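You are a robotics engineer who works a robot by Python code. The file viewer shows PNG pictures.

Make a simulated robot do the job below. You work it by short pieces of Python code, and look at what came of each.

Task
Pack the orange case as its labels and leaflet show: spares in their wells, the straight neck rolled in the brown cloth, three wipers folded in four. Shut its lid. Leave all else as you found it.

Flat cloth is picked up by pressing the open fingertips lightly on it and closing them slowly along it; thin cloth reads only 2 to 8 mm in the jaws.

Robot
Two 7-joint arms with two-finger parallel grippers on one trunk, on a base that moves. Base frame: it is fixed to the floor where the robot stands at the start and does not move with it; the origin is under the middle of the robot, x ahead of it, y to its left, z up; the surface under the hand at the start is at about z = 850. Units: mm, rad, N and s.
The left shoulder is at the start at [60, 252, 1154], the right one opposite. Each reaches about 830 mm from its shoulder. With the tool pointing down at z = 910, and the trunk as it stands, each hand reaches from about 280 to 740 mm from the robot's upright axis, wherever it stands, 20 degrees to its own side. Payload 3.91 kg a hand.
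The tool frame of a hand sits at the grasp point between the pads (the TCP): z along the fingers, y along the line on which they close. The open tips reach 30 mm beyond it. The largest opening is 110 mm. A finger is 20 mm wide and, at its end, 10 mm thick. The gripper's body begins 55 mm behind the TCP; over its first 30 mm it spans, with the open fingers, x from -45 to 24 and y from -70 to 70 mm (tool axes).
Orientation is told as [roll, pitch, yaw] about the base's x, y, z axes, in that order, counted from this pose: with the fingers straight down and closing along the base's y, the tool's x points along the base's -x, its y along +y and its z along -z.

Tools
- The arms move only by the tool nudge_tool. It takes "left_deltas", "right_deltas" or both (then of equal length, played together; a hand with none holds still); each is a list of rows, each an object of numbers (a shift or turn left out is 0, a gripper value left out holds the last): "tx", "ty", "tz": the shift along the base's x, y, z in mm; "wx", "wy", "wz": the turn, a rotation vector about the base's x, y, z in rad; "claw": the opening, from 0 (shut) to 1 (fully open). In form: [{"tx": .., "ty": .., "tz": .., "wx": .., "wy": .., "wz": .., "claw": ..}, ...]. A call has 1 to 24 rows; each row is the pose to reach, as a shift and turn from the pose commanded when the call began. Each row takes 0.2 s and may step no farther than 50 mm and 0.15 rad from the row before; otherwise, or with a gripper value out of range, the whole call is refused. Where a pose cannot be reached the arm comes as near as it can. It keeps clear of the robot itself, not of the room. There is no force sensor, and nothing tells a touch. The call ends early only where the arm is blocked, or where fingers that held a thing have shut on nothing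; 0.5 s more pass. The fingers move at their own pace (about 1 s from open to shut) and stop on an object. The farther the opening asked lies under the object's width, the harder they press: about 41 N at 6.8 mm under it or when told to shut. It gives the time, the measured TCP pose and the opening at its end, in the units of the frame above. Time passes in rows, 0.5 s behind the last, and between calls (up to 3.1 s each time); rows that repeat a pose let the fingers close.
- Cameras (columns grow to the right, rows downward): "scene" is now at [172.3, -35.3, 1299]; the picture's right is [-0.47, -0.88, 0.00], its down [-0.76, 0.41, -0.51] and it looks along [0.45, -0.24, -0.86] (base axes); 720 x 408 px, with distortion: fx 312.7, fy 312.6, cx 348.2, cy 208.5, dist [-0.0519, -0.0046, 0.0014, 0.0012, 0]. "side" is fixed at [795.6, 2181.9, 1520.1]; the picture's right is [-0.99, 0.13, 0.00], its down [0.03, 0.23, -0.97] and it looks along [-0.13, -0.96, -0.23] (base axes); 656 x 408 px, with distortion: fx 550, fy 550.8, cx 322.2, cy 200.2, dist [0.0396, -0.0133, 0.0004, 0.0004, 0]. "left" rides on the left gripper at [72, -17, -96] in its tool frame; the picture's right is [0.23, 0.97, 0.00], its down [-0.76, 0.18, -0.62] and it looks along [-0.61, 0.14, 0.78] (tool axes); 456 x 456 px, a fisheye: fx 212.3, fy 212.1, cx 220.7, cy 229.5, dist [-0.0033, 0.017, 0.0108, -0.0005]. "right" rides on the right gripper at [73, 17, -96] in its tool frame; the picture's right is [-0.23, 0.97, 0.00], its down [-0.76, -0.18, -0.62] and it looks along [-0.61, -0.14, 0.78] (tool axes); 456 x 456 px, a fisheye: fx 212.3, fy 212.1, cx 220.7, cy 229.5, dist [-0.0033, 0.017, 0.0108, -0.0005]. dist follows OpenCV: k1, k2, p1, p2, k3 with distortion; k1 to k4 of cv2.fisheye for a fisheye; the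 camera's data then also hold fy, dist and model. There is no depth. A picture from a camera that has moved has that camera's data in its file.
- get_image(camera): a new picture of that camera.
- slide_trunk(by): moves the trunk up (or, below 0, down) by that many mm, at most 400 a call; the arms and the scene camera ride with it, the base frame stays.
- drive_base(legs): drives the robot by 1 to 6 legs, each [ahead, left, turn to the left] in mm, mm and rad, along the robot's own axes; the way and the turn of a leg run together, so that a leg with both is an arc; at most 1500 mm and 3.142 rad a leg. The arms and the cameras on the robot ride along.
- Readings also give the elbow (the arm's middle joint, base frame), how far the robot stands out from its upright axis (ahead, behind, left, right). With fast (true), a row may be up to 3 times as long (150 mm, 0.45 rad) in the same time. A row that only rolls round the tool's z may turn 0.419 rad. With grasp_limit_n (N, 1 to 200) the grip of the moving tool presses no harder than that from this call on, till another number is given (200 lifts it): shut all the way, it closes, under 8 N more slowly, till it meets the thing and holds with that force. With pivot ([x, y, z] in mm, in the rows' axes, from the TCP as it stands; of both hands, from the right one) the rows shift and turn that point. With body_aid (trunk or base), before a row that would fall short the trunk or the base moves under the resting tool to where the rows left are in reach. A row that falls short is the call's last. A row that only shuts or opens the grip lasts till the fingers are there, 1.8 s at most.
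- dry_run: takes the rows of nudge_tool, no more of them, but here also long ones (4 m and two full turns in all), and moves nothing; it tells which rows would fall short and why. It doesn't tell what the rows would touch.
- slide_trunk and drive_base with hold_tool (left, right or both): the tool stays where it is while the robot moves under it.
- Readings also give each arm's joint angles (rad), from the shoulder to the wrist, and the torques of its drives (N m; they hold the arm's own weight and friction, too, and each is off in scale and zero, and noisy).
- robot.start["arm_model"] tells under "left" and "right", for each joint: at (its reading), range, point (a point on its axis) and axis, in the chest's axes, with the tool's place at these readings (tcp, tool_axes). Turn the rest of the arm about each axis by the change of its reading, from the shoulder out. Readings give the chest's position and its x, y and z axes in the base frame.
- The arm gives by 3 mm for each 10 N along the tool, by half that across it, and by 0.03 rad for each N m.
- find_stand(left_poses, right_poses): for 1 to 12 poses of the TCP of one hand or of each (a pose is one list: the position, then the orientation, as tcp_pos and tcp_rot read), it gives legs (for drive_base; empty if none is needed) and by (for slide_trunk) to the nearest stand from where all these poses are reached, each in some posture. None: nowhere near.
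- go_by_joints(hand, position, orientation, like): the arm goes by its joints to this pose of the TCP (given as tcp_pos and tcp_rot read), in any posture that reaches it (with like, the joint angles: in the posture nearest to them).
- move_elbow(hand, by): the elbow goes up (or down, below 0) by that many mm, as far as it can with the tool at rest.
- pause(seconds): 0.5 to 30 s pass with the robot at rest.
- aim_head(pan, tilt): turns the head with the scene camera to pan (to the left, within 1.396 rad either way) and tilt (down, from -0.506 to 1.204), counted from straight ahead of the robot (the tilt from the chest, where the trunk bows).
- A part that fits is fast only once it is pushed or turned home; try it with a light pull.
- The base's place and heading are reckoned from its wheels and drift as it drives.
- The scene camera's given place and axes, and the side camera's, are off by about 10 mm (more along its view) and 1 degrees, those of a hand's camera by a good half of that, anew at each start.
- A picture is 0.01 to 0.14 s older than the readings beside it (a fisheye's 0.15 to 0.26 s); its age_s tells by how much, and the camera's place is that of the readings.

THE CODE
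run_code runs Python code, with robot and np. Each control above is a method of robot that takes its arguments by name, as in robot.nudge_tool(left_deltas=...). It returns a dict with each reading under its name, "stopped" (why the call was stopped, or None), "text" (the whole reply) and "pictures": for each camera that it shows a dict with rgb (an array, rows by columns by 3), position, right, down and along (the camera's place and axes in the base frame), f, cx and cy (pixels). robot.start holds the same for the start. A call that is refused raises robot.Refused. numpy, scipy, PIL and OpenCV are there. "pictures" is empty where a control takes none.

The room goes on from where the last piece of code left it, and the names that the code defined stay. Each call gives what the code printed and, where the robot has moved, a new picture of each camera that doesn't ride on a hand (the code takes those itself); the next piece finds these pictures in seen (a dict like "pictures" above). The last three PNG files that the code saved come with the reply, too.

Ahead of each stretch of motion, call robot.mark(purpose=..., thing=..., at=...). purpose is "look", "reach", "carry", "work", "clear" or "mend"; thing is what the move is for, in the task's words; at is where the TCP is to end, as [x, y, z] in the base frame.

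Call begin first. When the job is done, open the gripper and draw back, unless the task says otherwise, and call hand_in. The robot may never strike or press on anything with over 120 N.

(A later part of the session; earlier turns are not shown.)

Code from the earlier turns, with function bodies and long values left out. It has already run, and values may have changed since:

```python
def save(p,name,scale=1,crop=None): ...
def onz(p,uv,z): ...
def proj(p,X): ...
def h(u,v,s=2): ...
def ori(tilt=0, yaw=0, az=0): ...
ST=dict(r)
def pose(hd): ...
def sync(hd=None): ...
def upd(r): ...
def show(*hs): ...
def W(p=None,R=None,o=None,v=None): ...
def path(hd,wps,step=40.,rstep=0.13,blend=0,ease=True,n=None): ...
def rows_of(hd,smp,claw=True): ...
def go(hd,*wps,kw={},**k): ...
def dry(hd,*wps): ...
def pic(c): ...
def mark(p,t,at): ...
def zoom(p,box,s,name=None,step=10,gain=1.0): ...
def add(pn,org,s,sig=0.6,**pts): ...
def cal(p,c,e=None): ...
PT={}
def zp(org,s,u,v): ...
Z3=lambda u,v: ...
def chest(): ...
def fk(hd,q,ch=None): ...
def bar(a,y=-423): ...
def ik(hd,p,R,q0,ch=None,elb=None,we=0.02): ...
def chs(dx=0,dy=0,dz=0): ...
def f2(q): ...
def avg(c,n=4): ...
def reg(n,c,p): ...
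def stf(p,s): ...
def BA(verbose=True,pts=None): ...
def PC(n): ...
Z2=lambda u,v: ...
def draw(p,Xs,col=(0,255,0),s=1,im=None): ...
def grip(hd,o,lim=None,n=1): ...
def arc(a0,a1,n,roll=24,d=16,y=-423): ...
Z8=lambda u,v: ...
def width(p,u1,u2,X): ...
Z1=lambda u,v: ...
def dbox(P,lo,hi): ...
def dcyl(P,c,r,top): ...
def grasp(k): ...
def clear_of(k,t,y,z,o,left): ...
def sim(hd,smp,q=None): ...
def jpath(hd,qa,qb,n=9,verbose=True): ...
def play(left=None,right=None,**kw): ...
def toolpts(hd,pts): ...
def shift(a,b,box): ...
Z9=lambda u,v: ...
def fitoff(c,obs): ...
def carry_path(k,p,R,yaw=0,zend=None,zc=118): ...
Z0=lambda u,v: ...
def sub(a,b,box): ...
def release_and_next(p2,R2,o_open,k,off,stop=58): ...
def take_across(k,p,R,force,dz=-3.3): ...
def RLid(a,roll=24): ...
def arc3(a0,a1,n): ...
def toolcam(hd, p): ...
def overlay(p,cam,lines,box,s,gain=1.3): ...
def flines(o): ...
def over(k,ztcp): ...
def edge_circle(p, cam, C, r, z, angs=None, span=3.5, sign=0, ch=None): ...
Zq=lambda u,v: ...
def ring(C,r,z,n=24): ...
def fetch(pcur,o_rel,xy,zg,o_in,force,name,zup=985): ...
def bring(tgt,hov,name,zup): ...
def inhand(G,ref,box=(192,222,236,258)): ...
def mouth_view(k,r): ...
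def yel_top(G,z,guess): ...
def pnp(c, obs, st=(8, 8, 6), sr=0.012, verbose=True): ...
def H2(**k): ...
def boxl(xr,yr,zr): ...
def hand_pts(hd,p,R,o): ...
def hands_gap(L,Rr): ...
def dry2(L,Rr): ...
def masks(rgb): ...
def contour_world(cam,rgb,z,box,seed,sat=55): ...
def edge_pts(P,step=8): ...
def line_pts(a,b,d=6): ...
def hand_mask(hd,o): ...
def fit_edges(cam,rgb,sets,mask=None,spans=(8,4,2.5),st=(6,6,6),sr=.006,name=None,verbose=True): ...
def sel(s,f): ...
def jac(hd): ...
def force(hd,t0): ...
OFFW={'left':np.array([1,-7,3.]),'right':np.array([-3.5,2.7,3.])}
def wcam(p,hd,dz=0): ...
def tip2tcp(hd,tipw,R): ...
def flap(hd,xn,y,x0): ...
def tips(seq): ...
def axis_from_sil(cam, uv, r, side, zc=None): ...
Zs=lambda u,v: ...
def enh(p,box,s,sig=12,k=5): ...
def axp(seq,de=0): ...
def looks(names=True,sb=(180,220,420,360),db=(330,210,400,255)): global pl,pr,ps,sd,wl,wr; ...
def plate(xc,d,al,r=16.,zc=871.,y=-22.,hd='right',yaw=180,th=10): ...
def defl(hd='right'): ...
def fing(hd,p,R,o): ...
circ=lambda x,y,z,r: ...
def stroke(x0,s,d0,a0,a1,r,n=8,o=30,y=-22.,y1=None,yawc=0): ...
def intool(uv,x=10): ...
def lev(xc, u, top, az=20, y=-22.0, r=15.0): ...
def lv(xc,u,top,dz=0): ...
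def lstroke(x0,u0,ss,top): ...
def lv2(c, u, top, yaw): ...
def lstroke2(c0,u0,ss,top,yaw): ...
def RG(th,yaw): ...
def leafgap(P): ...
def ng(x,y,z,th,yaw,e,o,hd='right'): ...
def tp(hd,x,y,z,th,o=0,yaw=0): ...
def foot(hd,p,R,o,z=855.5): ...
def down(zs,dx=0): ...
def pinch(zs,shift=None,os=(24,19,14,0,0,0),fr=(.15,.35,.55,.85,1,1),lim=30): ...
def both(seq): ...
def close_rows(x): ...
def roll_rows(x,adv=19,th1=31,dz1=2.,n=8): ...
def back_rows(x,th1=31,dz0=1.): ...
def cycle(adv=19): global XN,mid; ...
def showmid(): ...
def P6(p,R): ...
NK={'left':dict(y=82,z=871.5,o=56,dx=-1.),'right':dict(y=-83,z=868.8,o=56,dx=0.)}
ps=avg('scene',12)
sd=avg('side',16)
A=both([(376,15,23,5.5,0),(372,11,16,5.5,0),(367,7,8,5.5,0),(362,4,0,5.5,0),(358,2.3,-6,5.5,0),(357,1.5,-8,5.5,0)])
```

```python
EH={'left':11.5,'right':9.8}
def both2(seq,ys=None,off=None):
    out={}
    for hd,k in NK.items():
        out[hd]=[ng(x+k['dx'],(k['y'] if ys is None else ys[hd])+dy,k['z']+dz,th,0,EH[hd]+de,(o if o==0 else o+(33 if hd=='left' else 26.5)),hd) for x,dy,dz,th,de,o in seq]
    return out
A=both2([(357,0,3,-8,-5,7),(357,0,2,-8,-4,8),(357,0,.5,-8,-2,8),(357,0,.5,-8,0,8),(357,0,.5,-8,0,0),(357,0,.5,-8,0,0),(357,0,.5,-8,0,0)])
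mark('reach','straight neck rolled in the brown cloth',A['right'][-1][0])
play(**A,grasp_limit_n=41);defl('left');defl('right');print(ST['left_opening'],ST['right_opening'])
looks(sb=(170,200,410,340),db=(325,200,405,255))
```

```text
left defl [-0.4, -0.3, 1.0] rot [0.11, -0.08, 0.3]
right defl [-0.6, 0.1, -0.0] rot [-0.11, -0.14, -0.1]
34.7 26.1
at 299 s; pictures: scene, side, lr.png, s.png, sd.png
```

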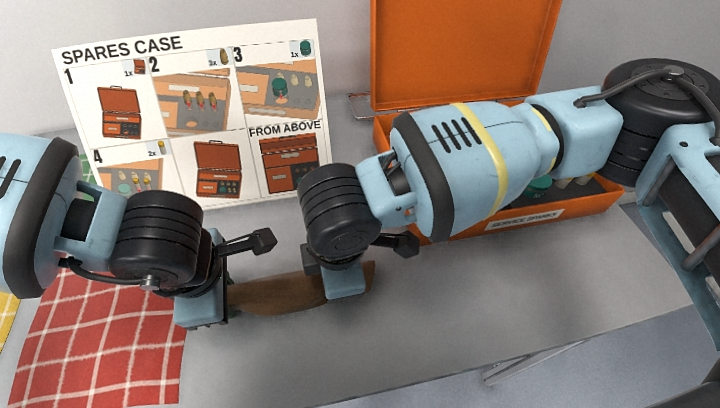

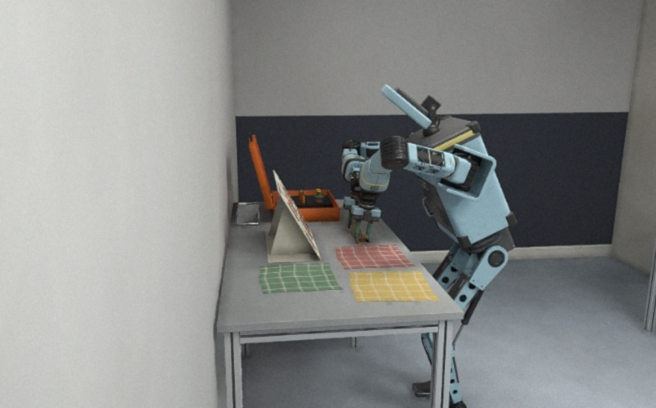

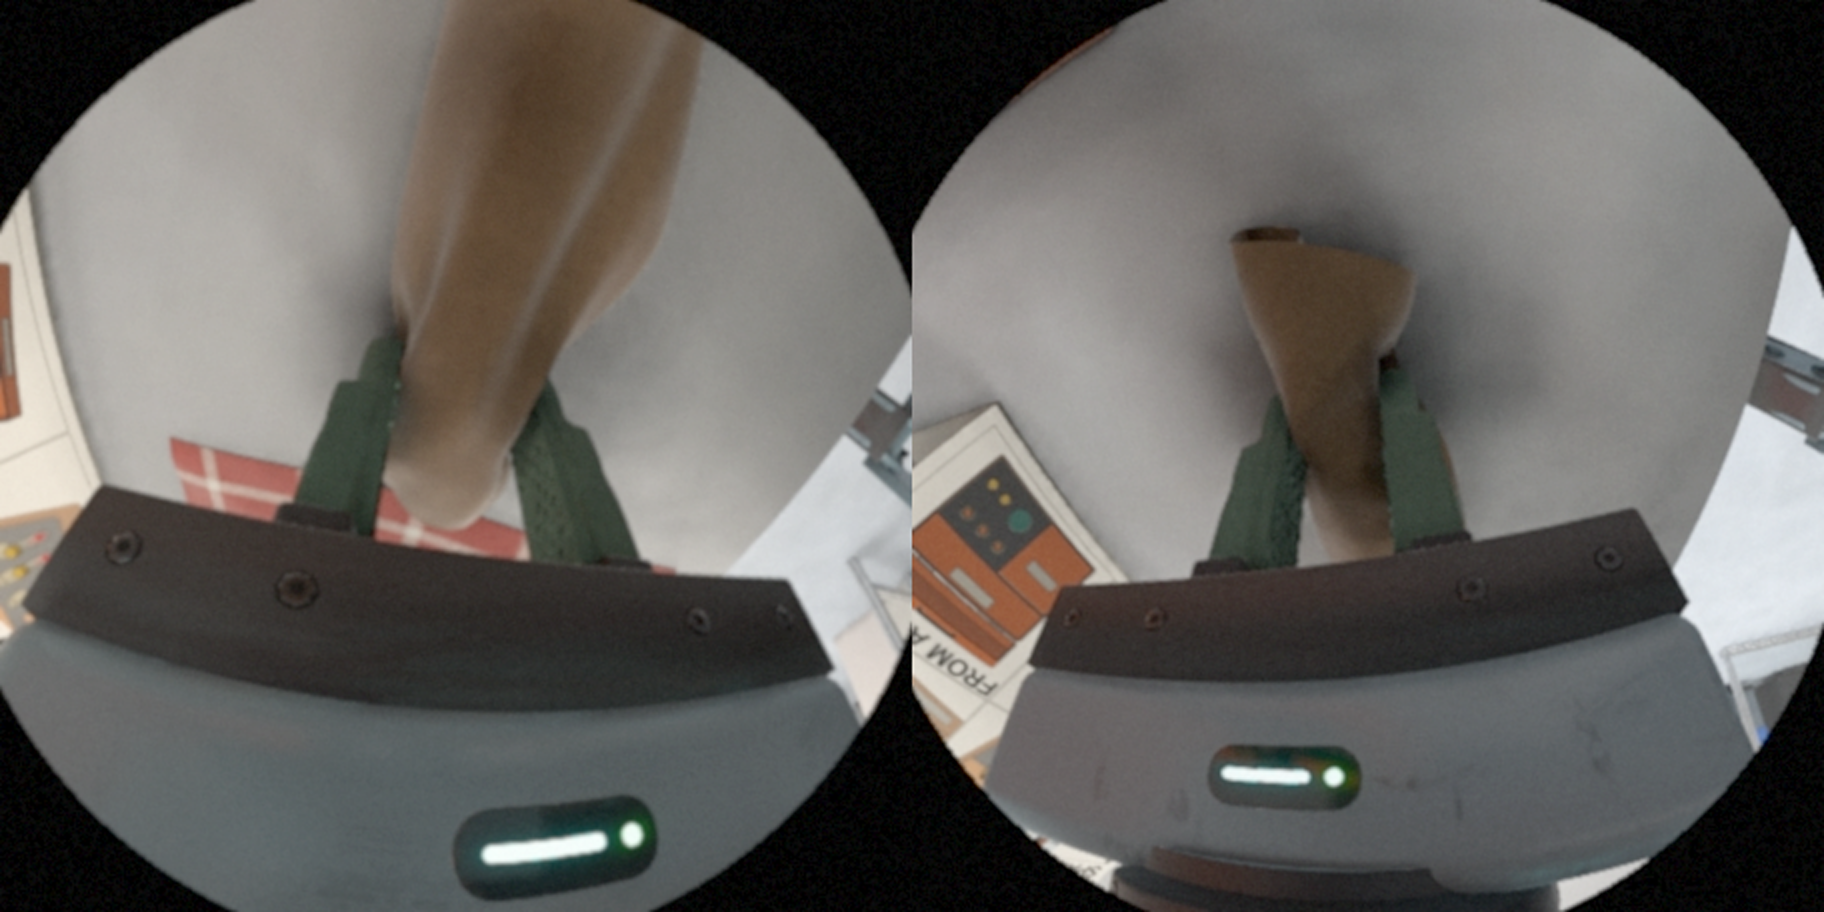

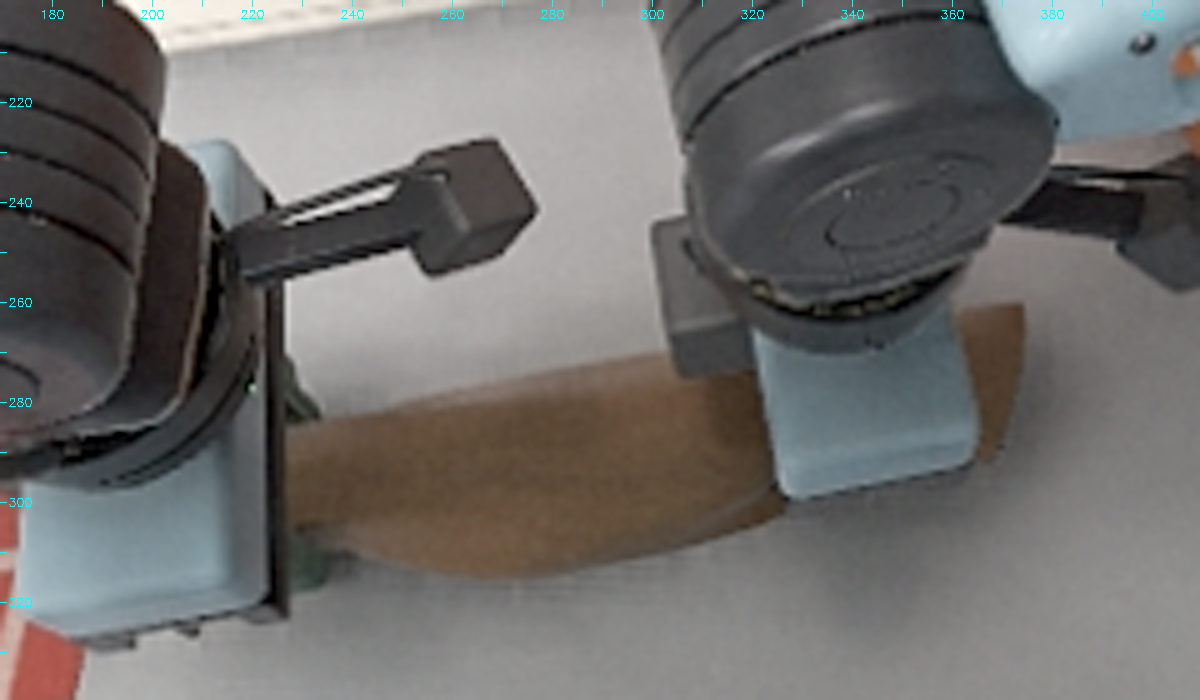

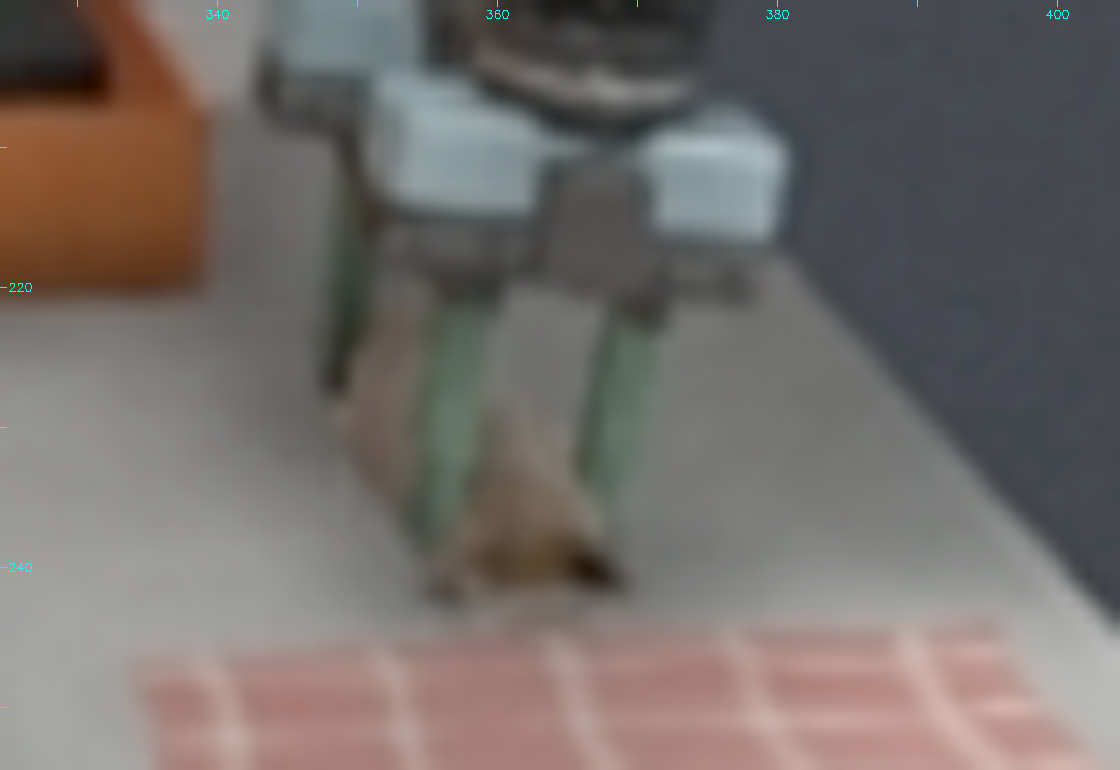

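```python
show()
print(NK, OFFW, EH)
looks()
```

```text
left pos [352.0, 88.7, 888.3] rot [-0.141, -0.002, 1.576] open 34.7 elb [298.0, 344.9, 1244.9] 
   q [2.374, 0.45, -2.231, 2.145, -1.712, 0.997, 0.108] tq [14.02, 2.39, 5.71, -0.55, 0.22, -0.4, -0.42] 
   cmd [352.4  89.  887.3]
right pos [357.6, -84.4, 888.0] rot [-0.142, 0.002, 1.569] open 26.1 elb [315.9, -382.8, 1151.1] 
   q [2.028, 0.393, -1.831, 2.011, 1.33, -1.347, 0.086] tq [14.75, 0.08, 8.53, 0.58, -0.22, -0.09, -0.12] 
   cmd [358.2 -84.5 888. ]
t 298.5 stopped None base [-58.0, -29.7, -0.007] chest [-18.5, -28.6, 1161.3]
{'left': {'y': 82, 'z': 871.5, 'o': 56, 'dx': -1.0}, 'right': {'y': -83, 'z': 868.8, 'o': 56, 'dx': 0.0}} {'left': array([ 1., -7.,  3.]), 'right': array([-4. ,  1.5,  1.3])} {'left': 11.5, 'right': 9.8}
at 299 s; pictures: lr.png, s.png, sd.png
```

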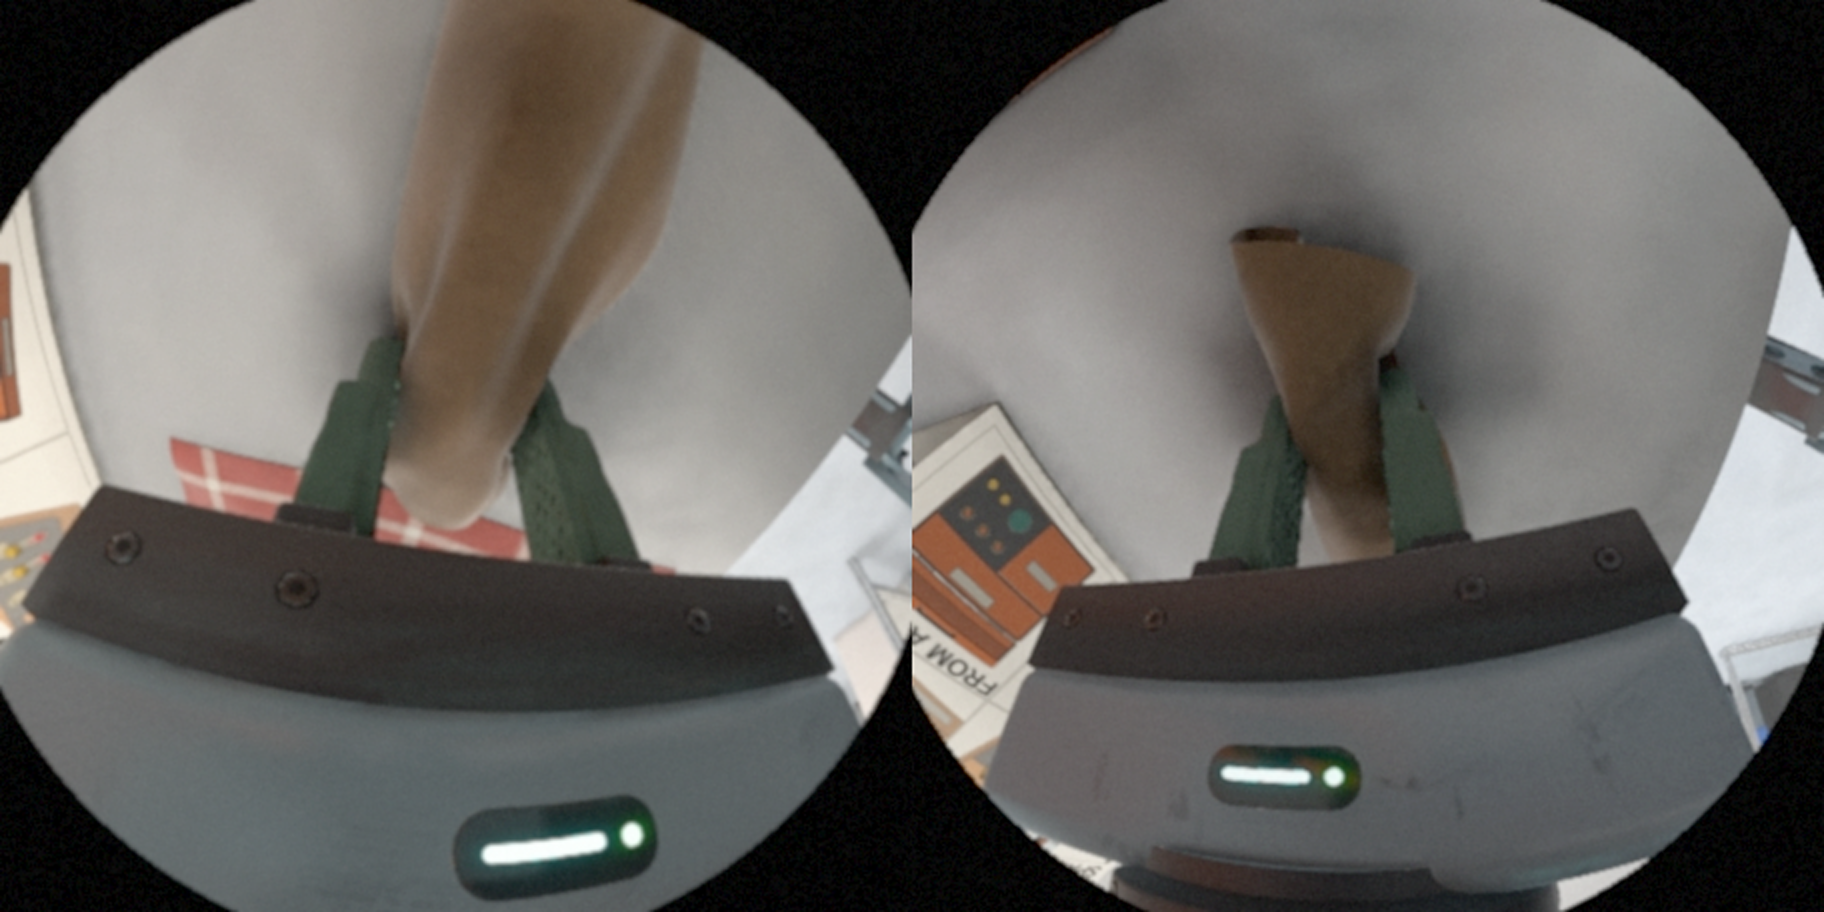

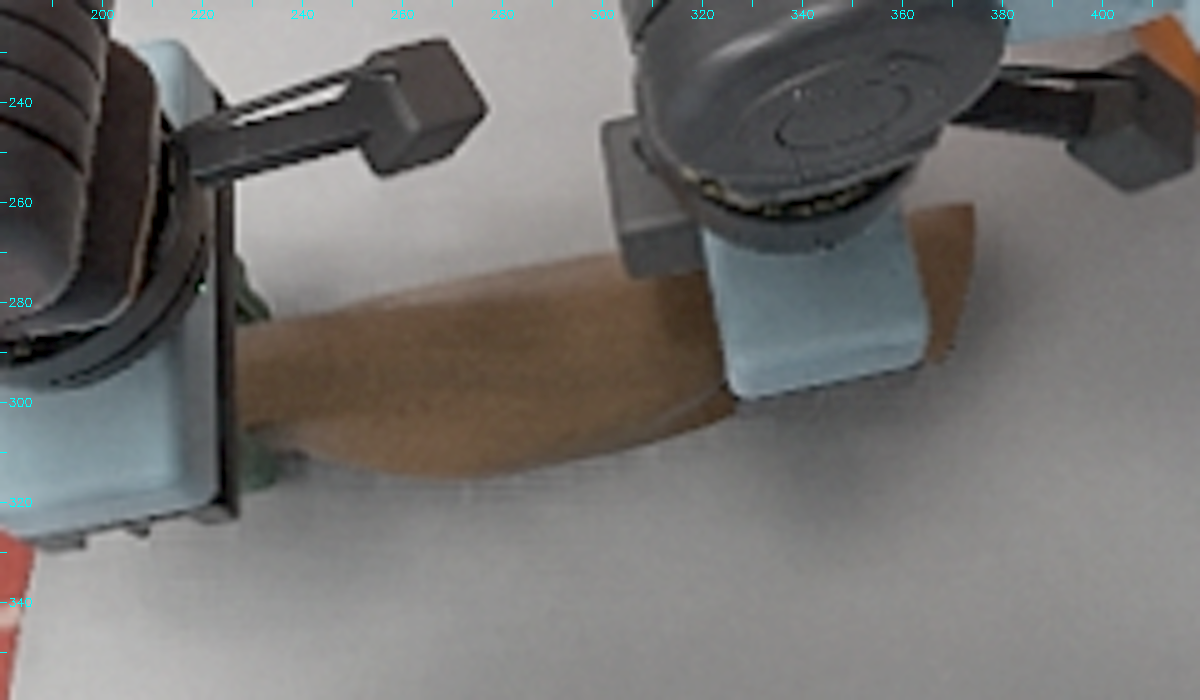

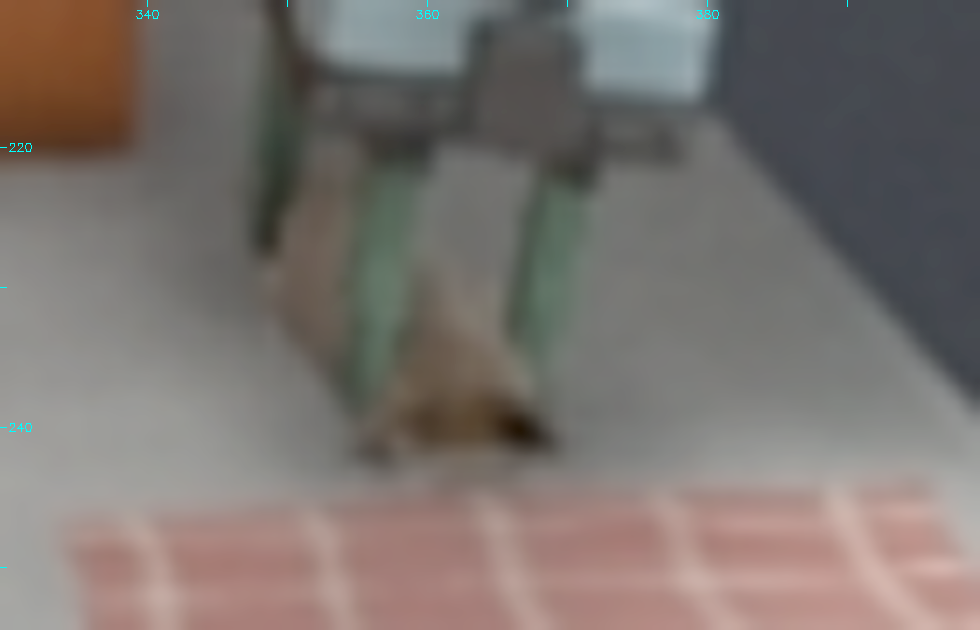

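```python
mark('carry','the straight neck rolled in the brown cloth',[630,-423,893])
S=both2([(357,0,dz,-8,0,0) for dz in (4,10,18,28)])
ok=play(**S,grasp_limit_n=41)
print(ST['left_opening'],ST['right_opening'])
if ok and ST['left_opening']>32 and ST['right_opening']>24:
    S=both2([(357+dx,0,dz,-8,0,0) for dx,dz in ((0,40),(3,60),(8,85),(14,108),(18,120))])
    ok=play(**S)
show();looks(sb=(150,180,450,360),db=(310,160,410,255))
```

```text
34.7 25.7
left pos [370.6, 88.5, 1006.8] rot [-0.136, -0.003, 1.574] open 34.3 elb [263.0, 365.0, 1305.2] 
   q [2.587, 0.52, -2.084, 2.1, -1.363, 1.152, -0.126] tq [14.63, 2.86, 7.14, -2.73, 0.21, -0.08, -0.62] 
   cmd [ 370.4   89.  1006.8]
right pos [375.4, -84.7, 1007.2] rot [-0.14, 0.0, 1.573] open 25.7 elb [308.1, -390.2, 1213.9] 
   q [2.211, 0.417, -1.658, 1.972, 1.597, -1.491, -0.028] tq [15.55, 0.73, 9.3, -1.65, -0.48, -0.3, -0.07] 
   cmd [ 376.2  -84.5 1007.5]
t 302.8 stopped None base [-58.0, -29.7, -0.007] chest [-18.3, -28.8, 1161.7]
at 305 s; pictures: scene, side, lr.png, s.png, sd.png
```

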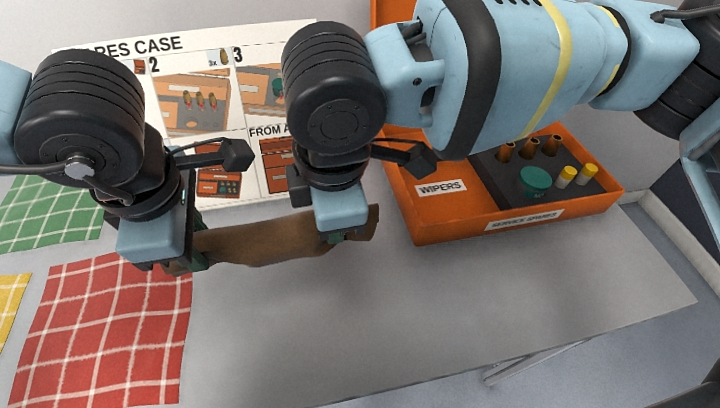

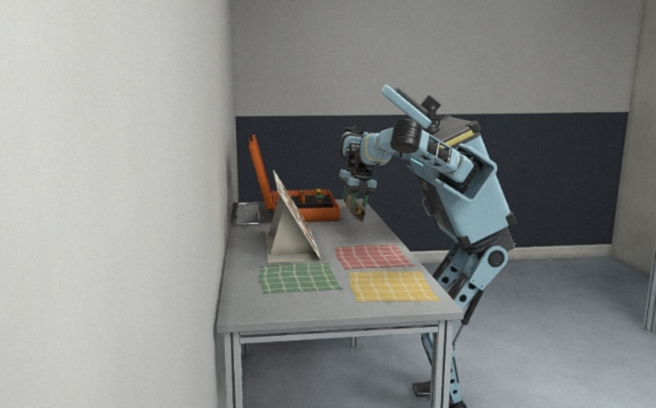

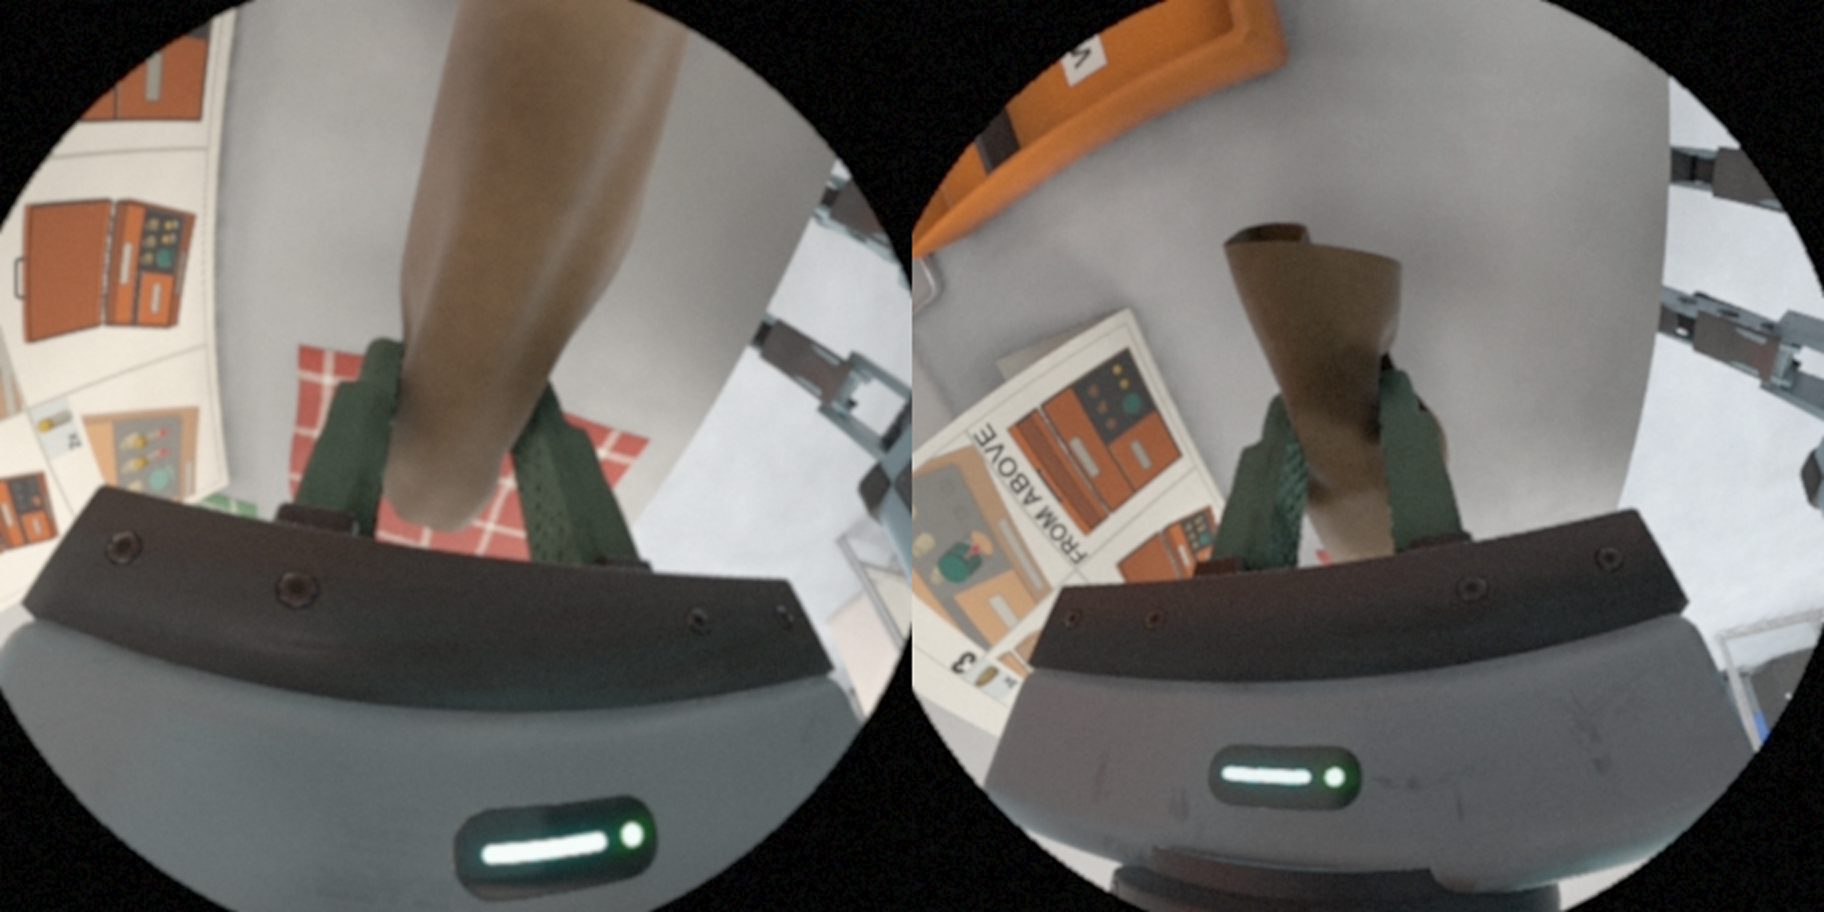

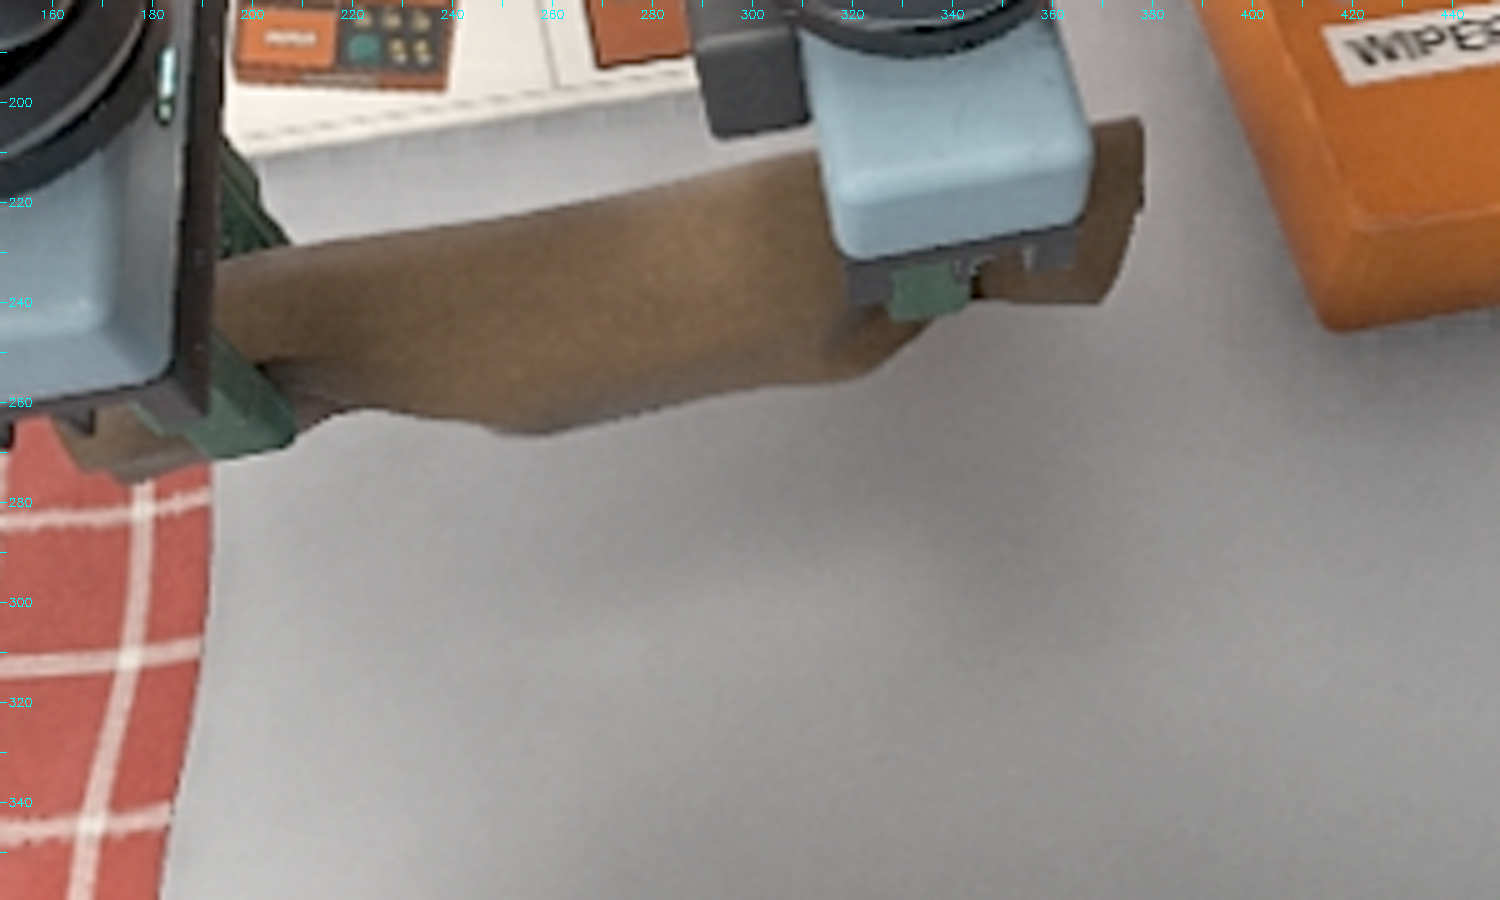

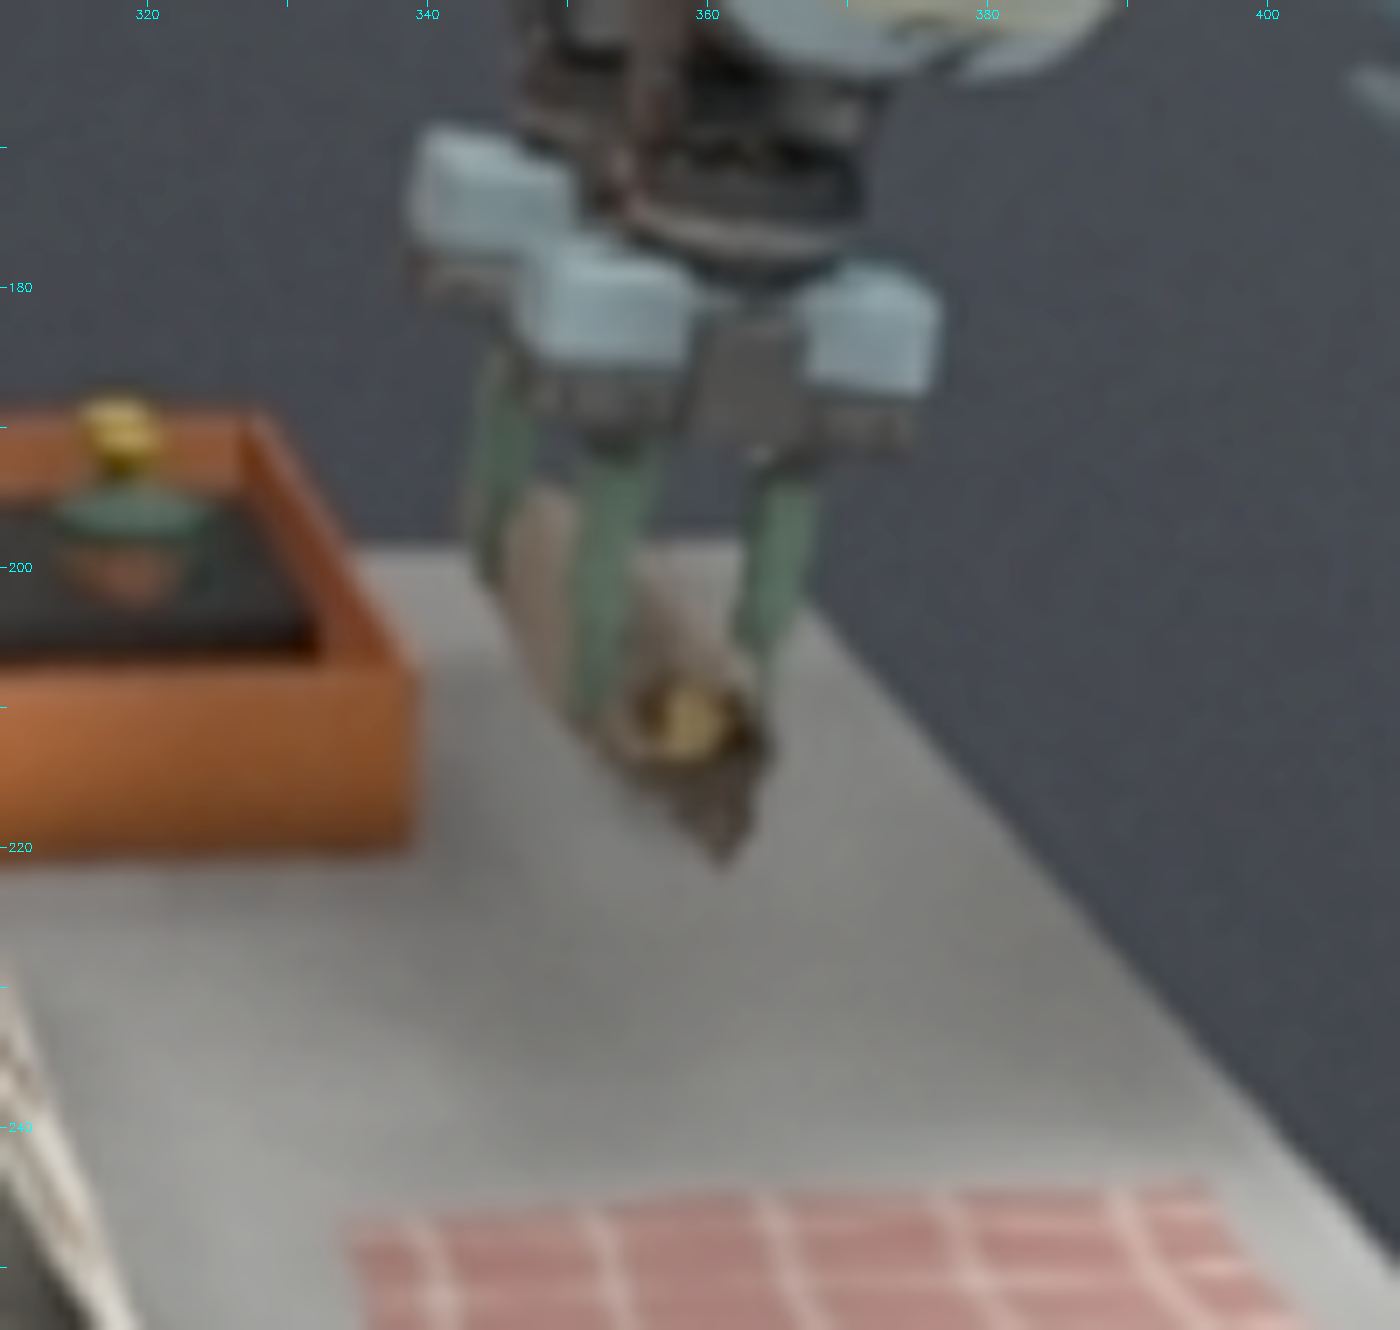

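```python
r=upd(robot.drive_base(legs=[[144.7,-239.3,0.0]]))
sync();show()
print([l for l in r['text'].split('\n') if 'stands' in l or 'head' in l])
pl=avg('left',4); pr=avg('right',4); ps=avg('scene',4); sd=avg('side',4)
im=np.hstack([pl['rgb'],pr['rgb']]);save((255*(im/255.)**(1/1.5)).astype(np.uint8),'lr.png',2)
save(ps['rgb'],'s.png',2)
print({k:np.round(v,1).tolist() for k,v in PT.items()})
```

```text
left pos [515.6, -151.3, 1006.1] rot [-0.136, -0.003, 1.579] open 34.3 elb [407.1, 124.9, 1304.9] 
   q [2.587, 0.522, -2.084, 2.101, -1.365, 1.152, -0.124] tq [14.35, 2.02, 6.66, -2.08, 0.29, -0.31, -0.57] 
   cmd [ 515.6 -151.3 1006.1]
right pos [521.8, -324.9, 1006.9] rot [-0.14, 0.0, 1.58] open 25.7 elb [455.9, -630.1, 1214.1] 
   q [2.211, 0.417, -1.658, 1.972, 1.597, -1.492, -0.028] tq [15.45, 0.89, 9.37, -1.93, -0.56, -0.04, -0.05] 
   cmd [ 521.8 -324.9 1006.9]
t 315.6 stopped None base [87.4, -272.6, -0.001] chest [128.1, -270.8, 1161.6]
['robot x, y, heading: [87.4, -272.6, -0.001]', 'stands out: [480.0, 280.0, 460.0, 420.0]', 'head pan, tilt: [-0.202, 0.901]']
{'bFL': [526.6, 115.2, 854.5], 'bFR': [524.4, -166.3, 854.4], 'big': [458.0, -470.2, 891.0], 'cFL': [690.3, -225.5, 916.7], 'cFR': [693.1, -621.9, 916.8], 'cNL': [395.8, -225.2, 916.8], 'cNR': [395.8, -619.6, 916.6], 'f1': [429.4, -345.8, 1099.5], 'f2': [409.8, -345.7, 1099.7], 'f3': [429.6, -466.0, 1099.7], 'f4': [410.7, -465.7, 1100.1], 'f5': [410.5, -355.1, 1100.1], 'f6': [428.7, -355.1, 1099.1], 'fb': [585.2, -409.6, 860.1], 'fi': [583.8, -408.3, 891.2], 'gNL': [511.0, 576.0, 854.2], 'gNR': [520.9, 328.3, 854.3], 'lBL': [547.1, 306.1, 857.7], 'lBR': [546.3, -112.9, 858.4], 'n1': [540.7, -457.7, 891.3], 'n2': [540.5, -512.2, 891.5], 'n3': [540.6, -567.1, 891.7], 'rFL': [474.2, 401.6, 854.4], 'rFR':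 [479.6, 154.1, 854.5], 'rNL': [223.2, 396.6, 854.5], 'tFL': [676.3, -358.3, 860.4], 'tFR': [675.9, -489.2, 860.3], 'tNL': [645.5, -357.6, 860.4], 'tNR': [645.8, -488.2, 860.3], 'v1': [453.2, -534.2, 891.6], 'v2': [453.2, -580.5, 891.4], 'vial': [796.0, -223.5, 928.2], 'wFL': [528.3, -269.6, 860.5], 'wFR': [528.4, -370.1, 860.2], 'wNL': [497.6, -269.1, 860.2], 'wNR': [498.1, -369.4, 860.1], 'yFL': [483.5, 680.8, 854.6], 'yFR': [468.0, 433.4, 854.5], 'yNR': [217.0, 449.3, 854.4], 'hL': [789.4, -366.7, 1238.1], 'hR': [792.8, -478.0, 1237.7], 'lidTL': [766.9, -227.5, 1209.9], 'jar': [822.9, -502.3, 915.9], 'nA': [826.5, -316.7, 928.5], 'nB': [838.5, -414.4, 928.6], 'nC': [789.2, -411.1, 928.6], 'vial2': [777.3, -263.4, 928.3], 'tcorner': [195.4, -661.2, 854.4], 'neckR': [310.6, -417.4, 869.3], 'sTL': [395.8, -349.2, 897.3], 'sTR': [395.8, -503.6, 892.1], 'sBL': [395.8, -351.6, 867.5], 'sBR': [395.8, -510.0, 861.9], 'stvial2': [262.0, -618.0, 926.3], 'stvial': [262.0, -562.0, 926.3], 'stnA': [335.0, -618.0, 926.3], 'stnC': [333.0, -555.0, 926.3], 'stnB': [326.0, -493.0, 926.3], 'stjar': [255, -492, 914], 'bNR': [223.0, -158.4, 854.6], 'cbNL': [396.5, -226.5, 854.6]}
at 318 s; pictures: scene, side, lr.png, s.png
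```

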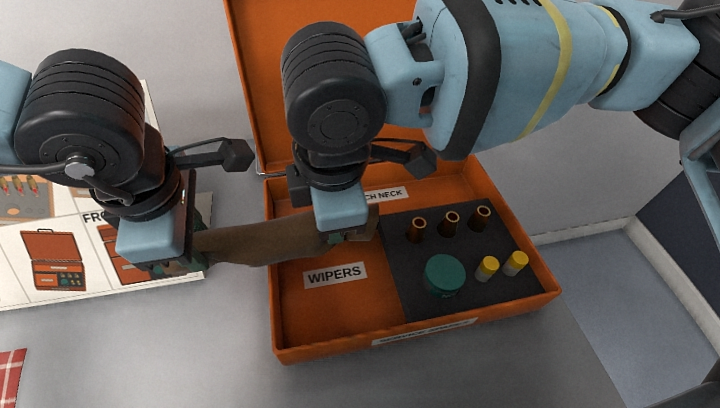

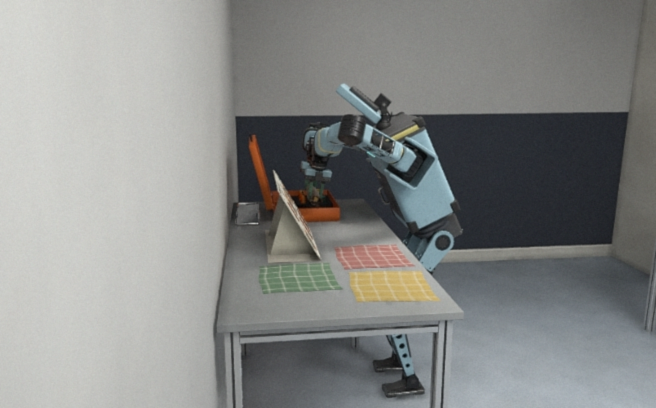

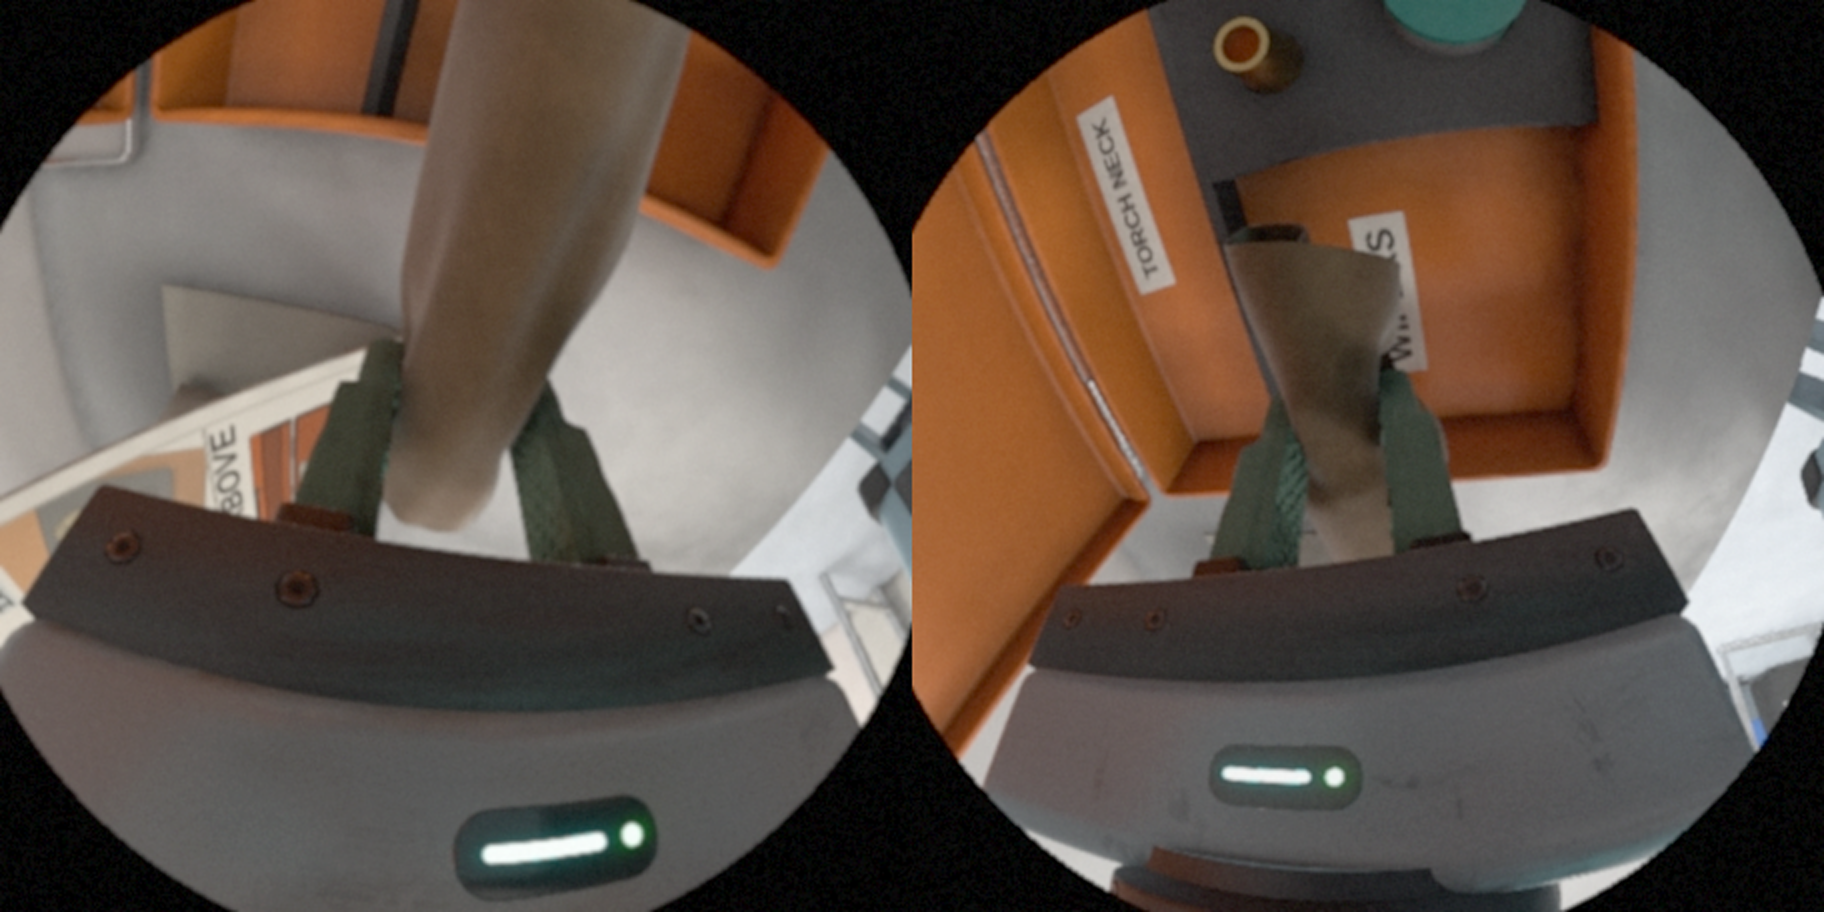

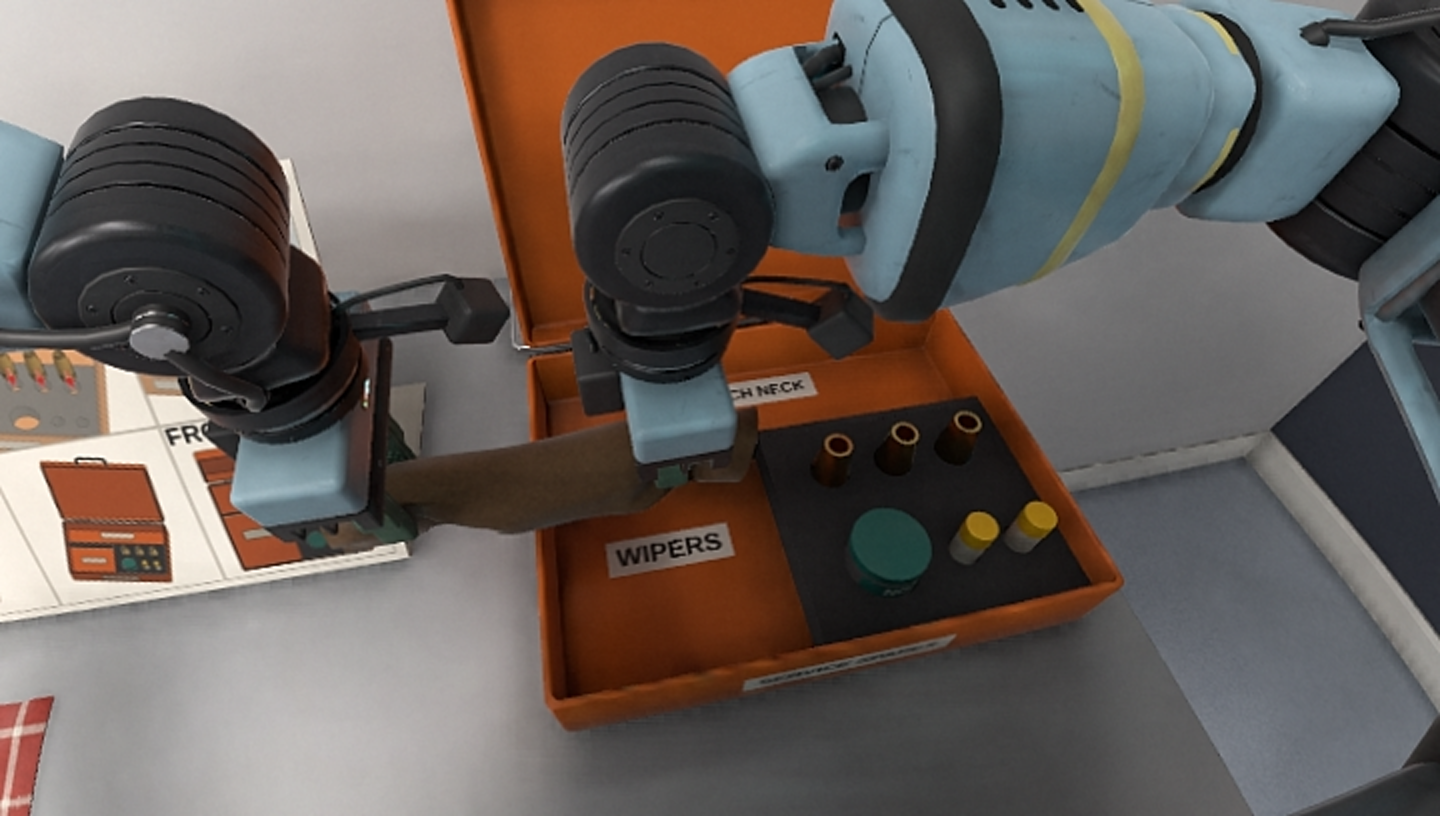

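```python
obsR={'tFL':h(1143-912,294),'tNL':h(1174-912,285),'tFR':h(1077-912,118),'tNR':h(1113-912,97),'wFR':h(1350-912,218),'wNR':h(1402-912,211),'wNL':h(1426-912,370)}
obsS={'wFL':h(606,543),'wFR':h(725,522),'wNL':h(611,579),'wNR':h(735,555),'tFR':h(809,372),'tNR':h(818,394),'lBR':h(411,557),'rFR':h(53,696),'cbNL':h(566,730)}
w=wcam(pr,'right')
for k in obsR: print(k,np.round(proj(w,[PT[k]])[0]-obsR[k],1), np.round(onz(w,obsR[k],PT[k][2])-PT[k],1))
cr=pnp(w,obsR);cS=pnp(ps,obsS)
print(cr['told2w'](pose('right')[0]+OFFW['right'])-pose('right')[0])
```

```text
tFL [-0.9  1.8] [-2.6 -2.   0. ]
tNL [1.4 0.7] [ 1.7 -1.5  0. ]
tFR [-1.1  0.5] [-1.9  0.3  0. ]
tNR [-1.3  0.8] [-2.1 -0.1  0. ]
wFR [-1.5  1.3] [-1.9 -1.1  0. ]
wNR [-0.1  0.6] [-0.2 -0.6  0. ]
wNL [1.5 0.2] [ 1.9 -0.5  0. ]
pnp d [-0.2  1.4  1.6] rot [-0.26, -0.07, 0.3] res 1.6
pnp d [ 8.2 -4.5  6.6] rot [-0.45, -0.21, 0.15] res 1.1
[-4.5  2.6  2.6]
at 318 s; pictures: none, as the robot has not moved
```

```python
mark('carry','the straight neck rolled in the brown cloth',[636,-420,894])
DY=-420
T=both2([(610,DY+45,120,-8,0,0),(648,DY,108,-8,0,0),(652,DY,66,-8,0,0)])
S={hd:path(hd,[W(p,R,0,v) for (p,R,o),v in zip(T[hd],(34,30,20))],blend=.8,n=13) for hd in T}
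print(len(S['left']),len(S['right']),hands_gap(S['left'],S['right']))
print([round(float(np.linalg.norm(a[0]-b[0])),1) for a,b in zip(S['left'],S['right'])])
t=dry2(S['left'],S['right']);print(t)
T2=both2([(634,DY,6,-14,0,0)]);print(dry2(T2['left'],T2['right']))
```

```text
13 13 [22, 22, 22, 22, 22, 22, 22, 22, 22, 22, 22, 22, 22]
[173.7, 173.7, 173.7, 173.7, 173.7, 173.7, 173.7, 173.7, 173.6, 173.6, 173.6, 173.6, 173.6]
every row is in reach
every row is in reach
at 318 s; pictures: scene, side
```

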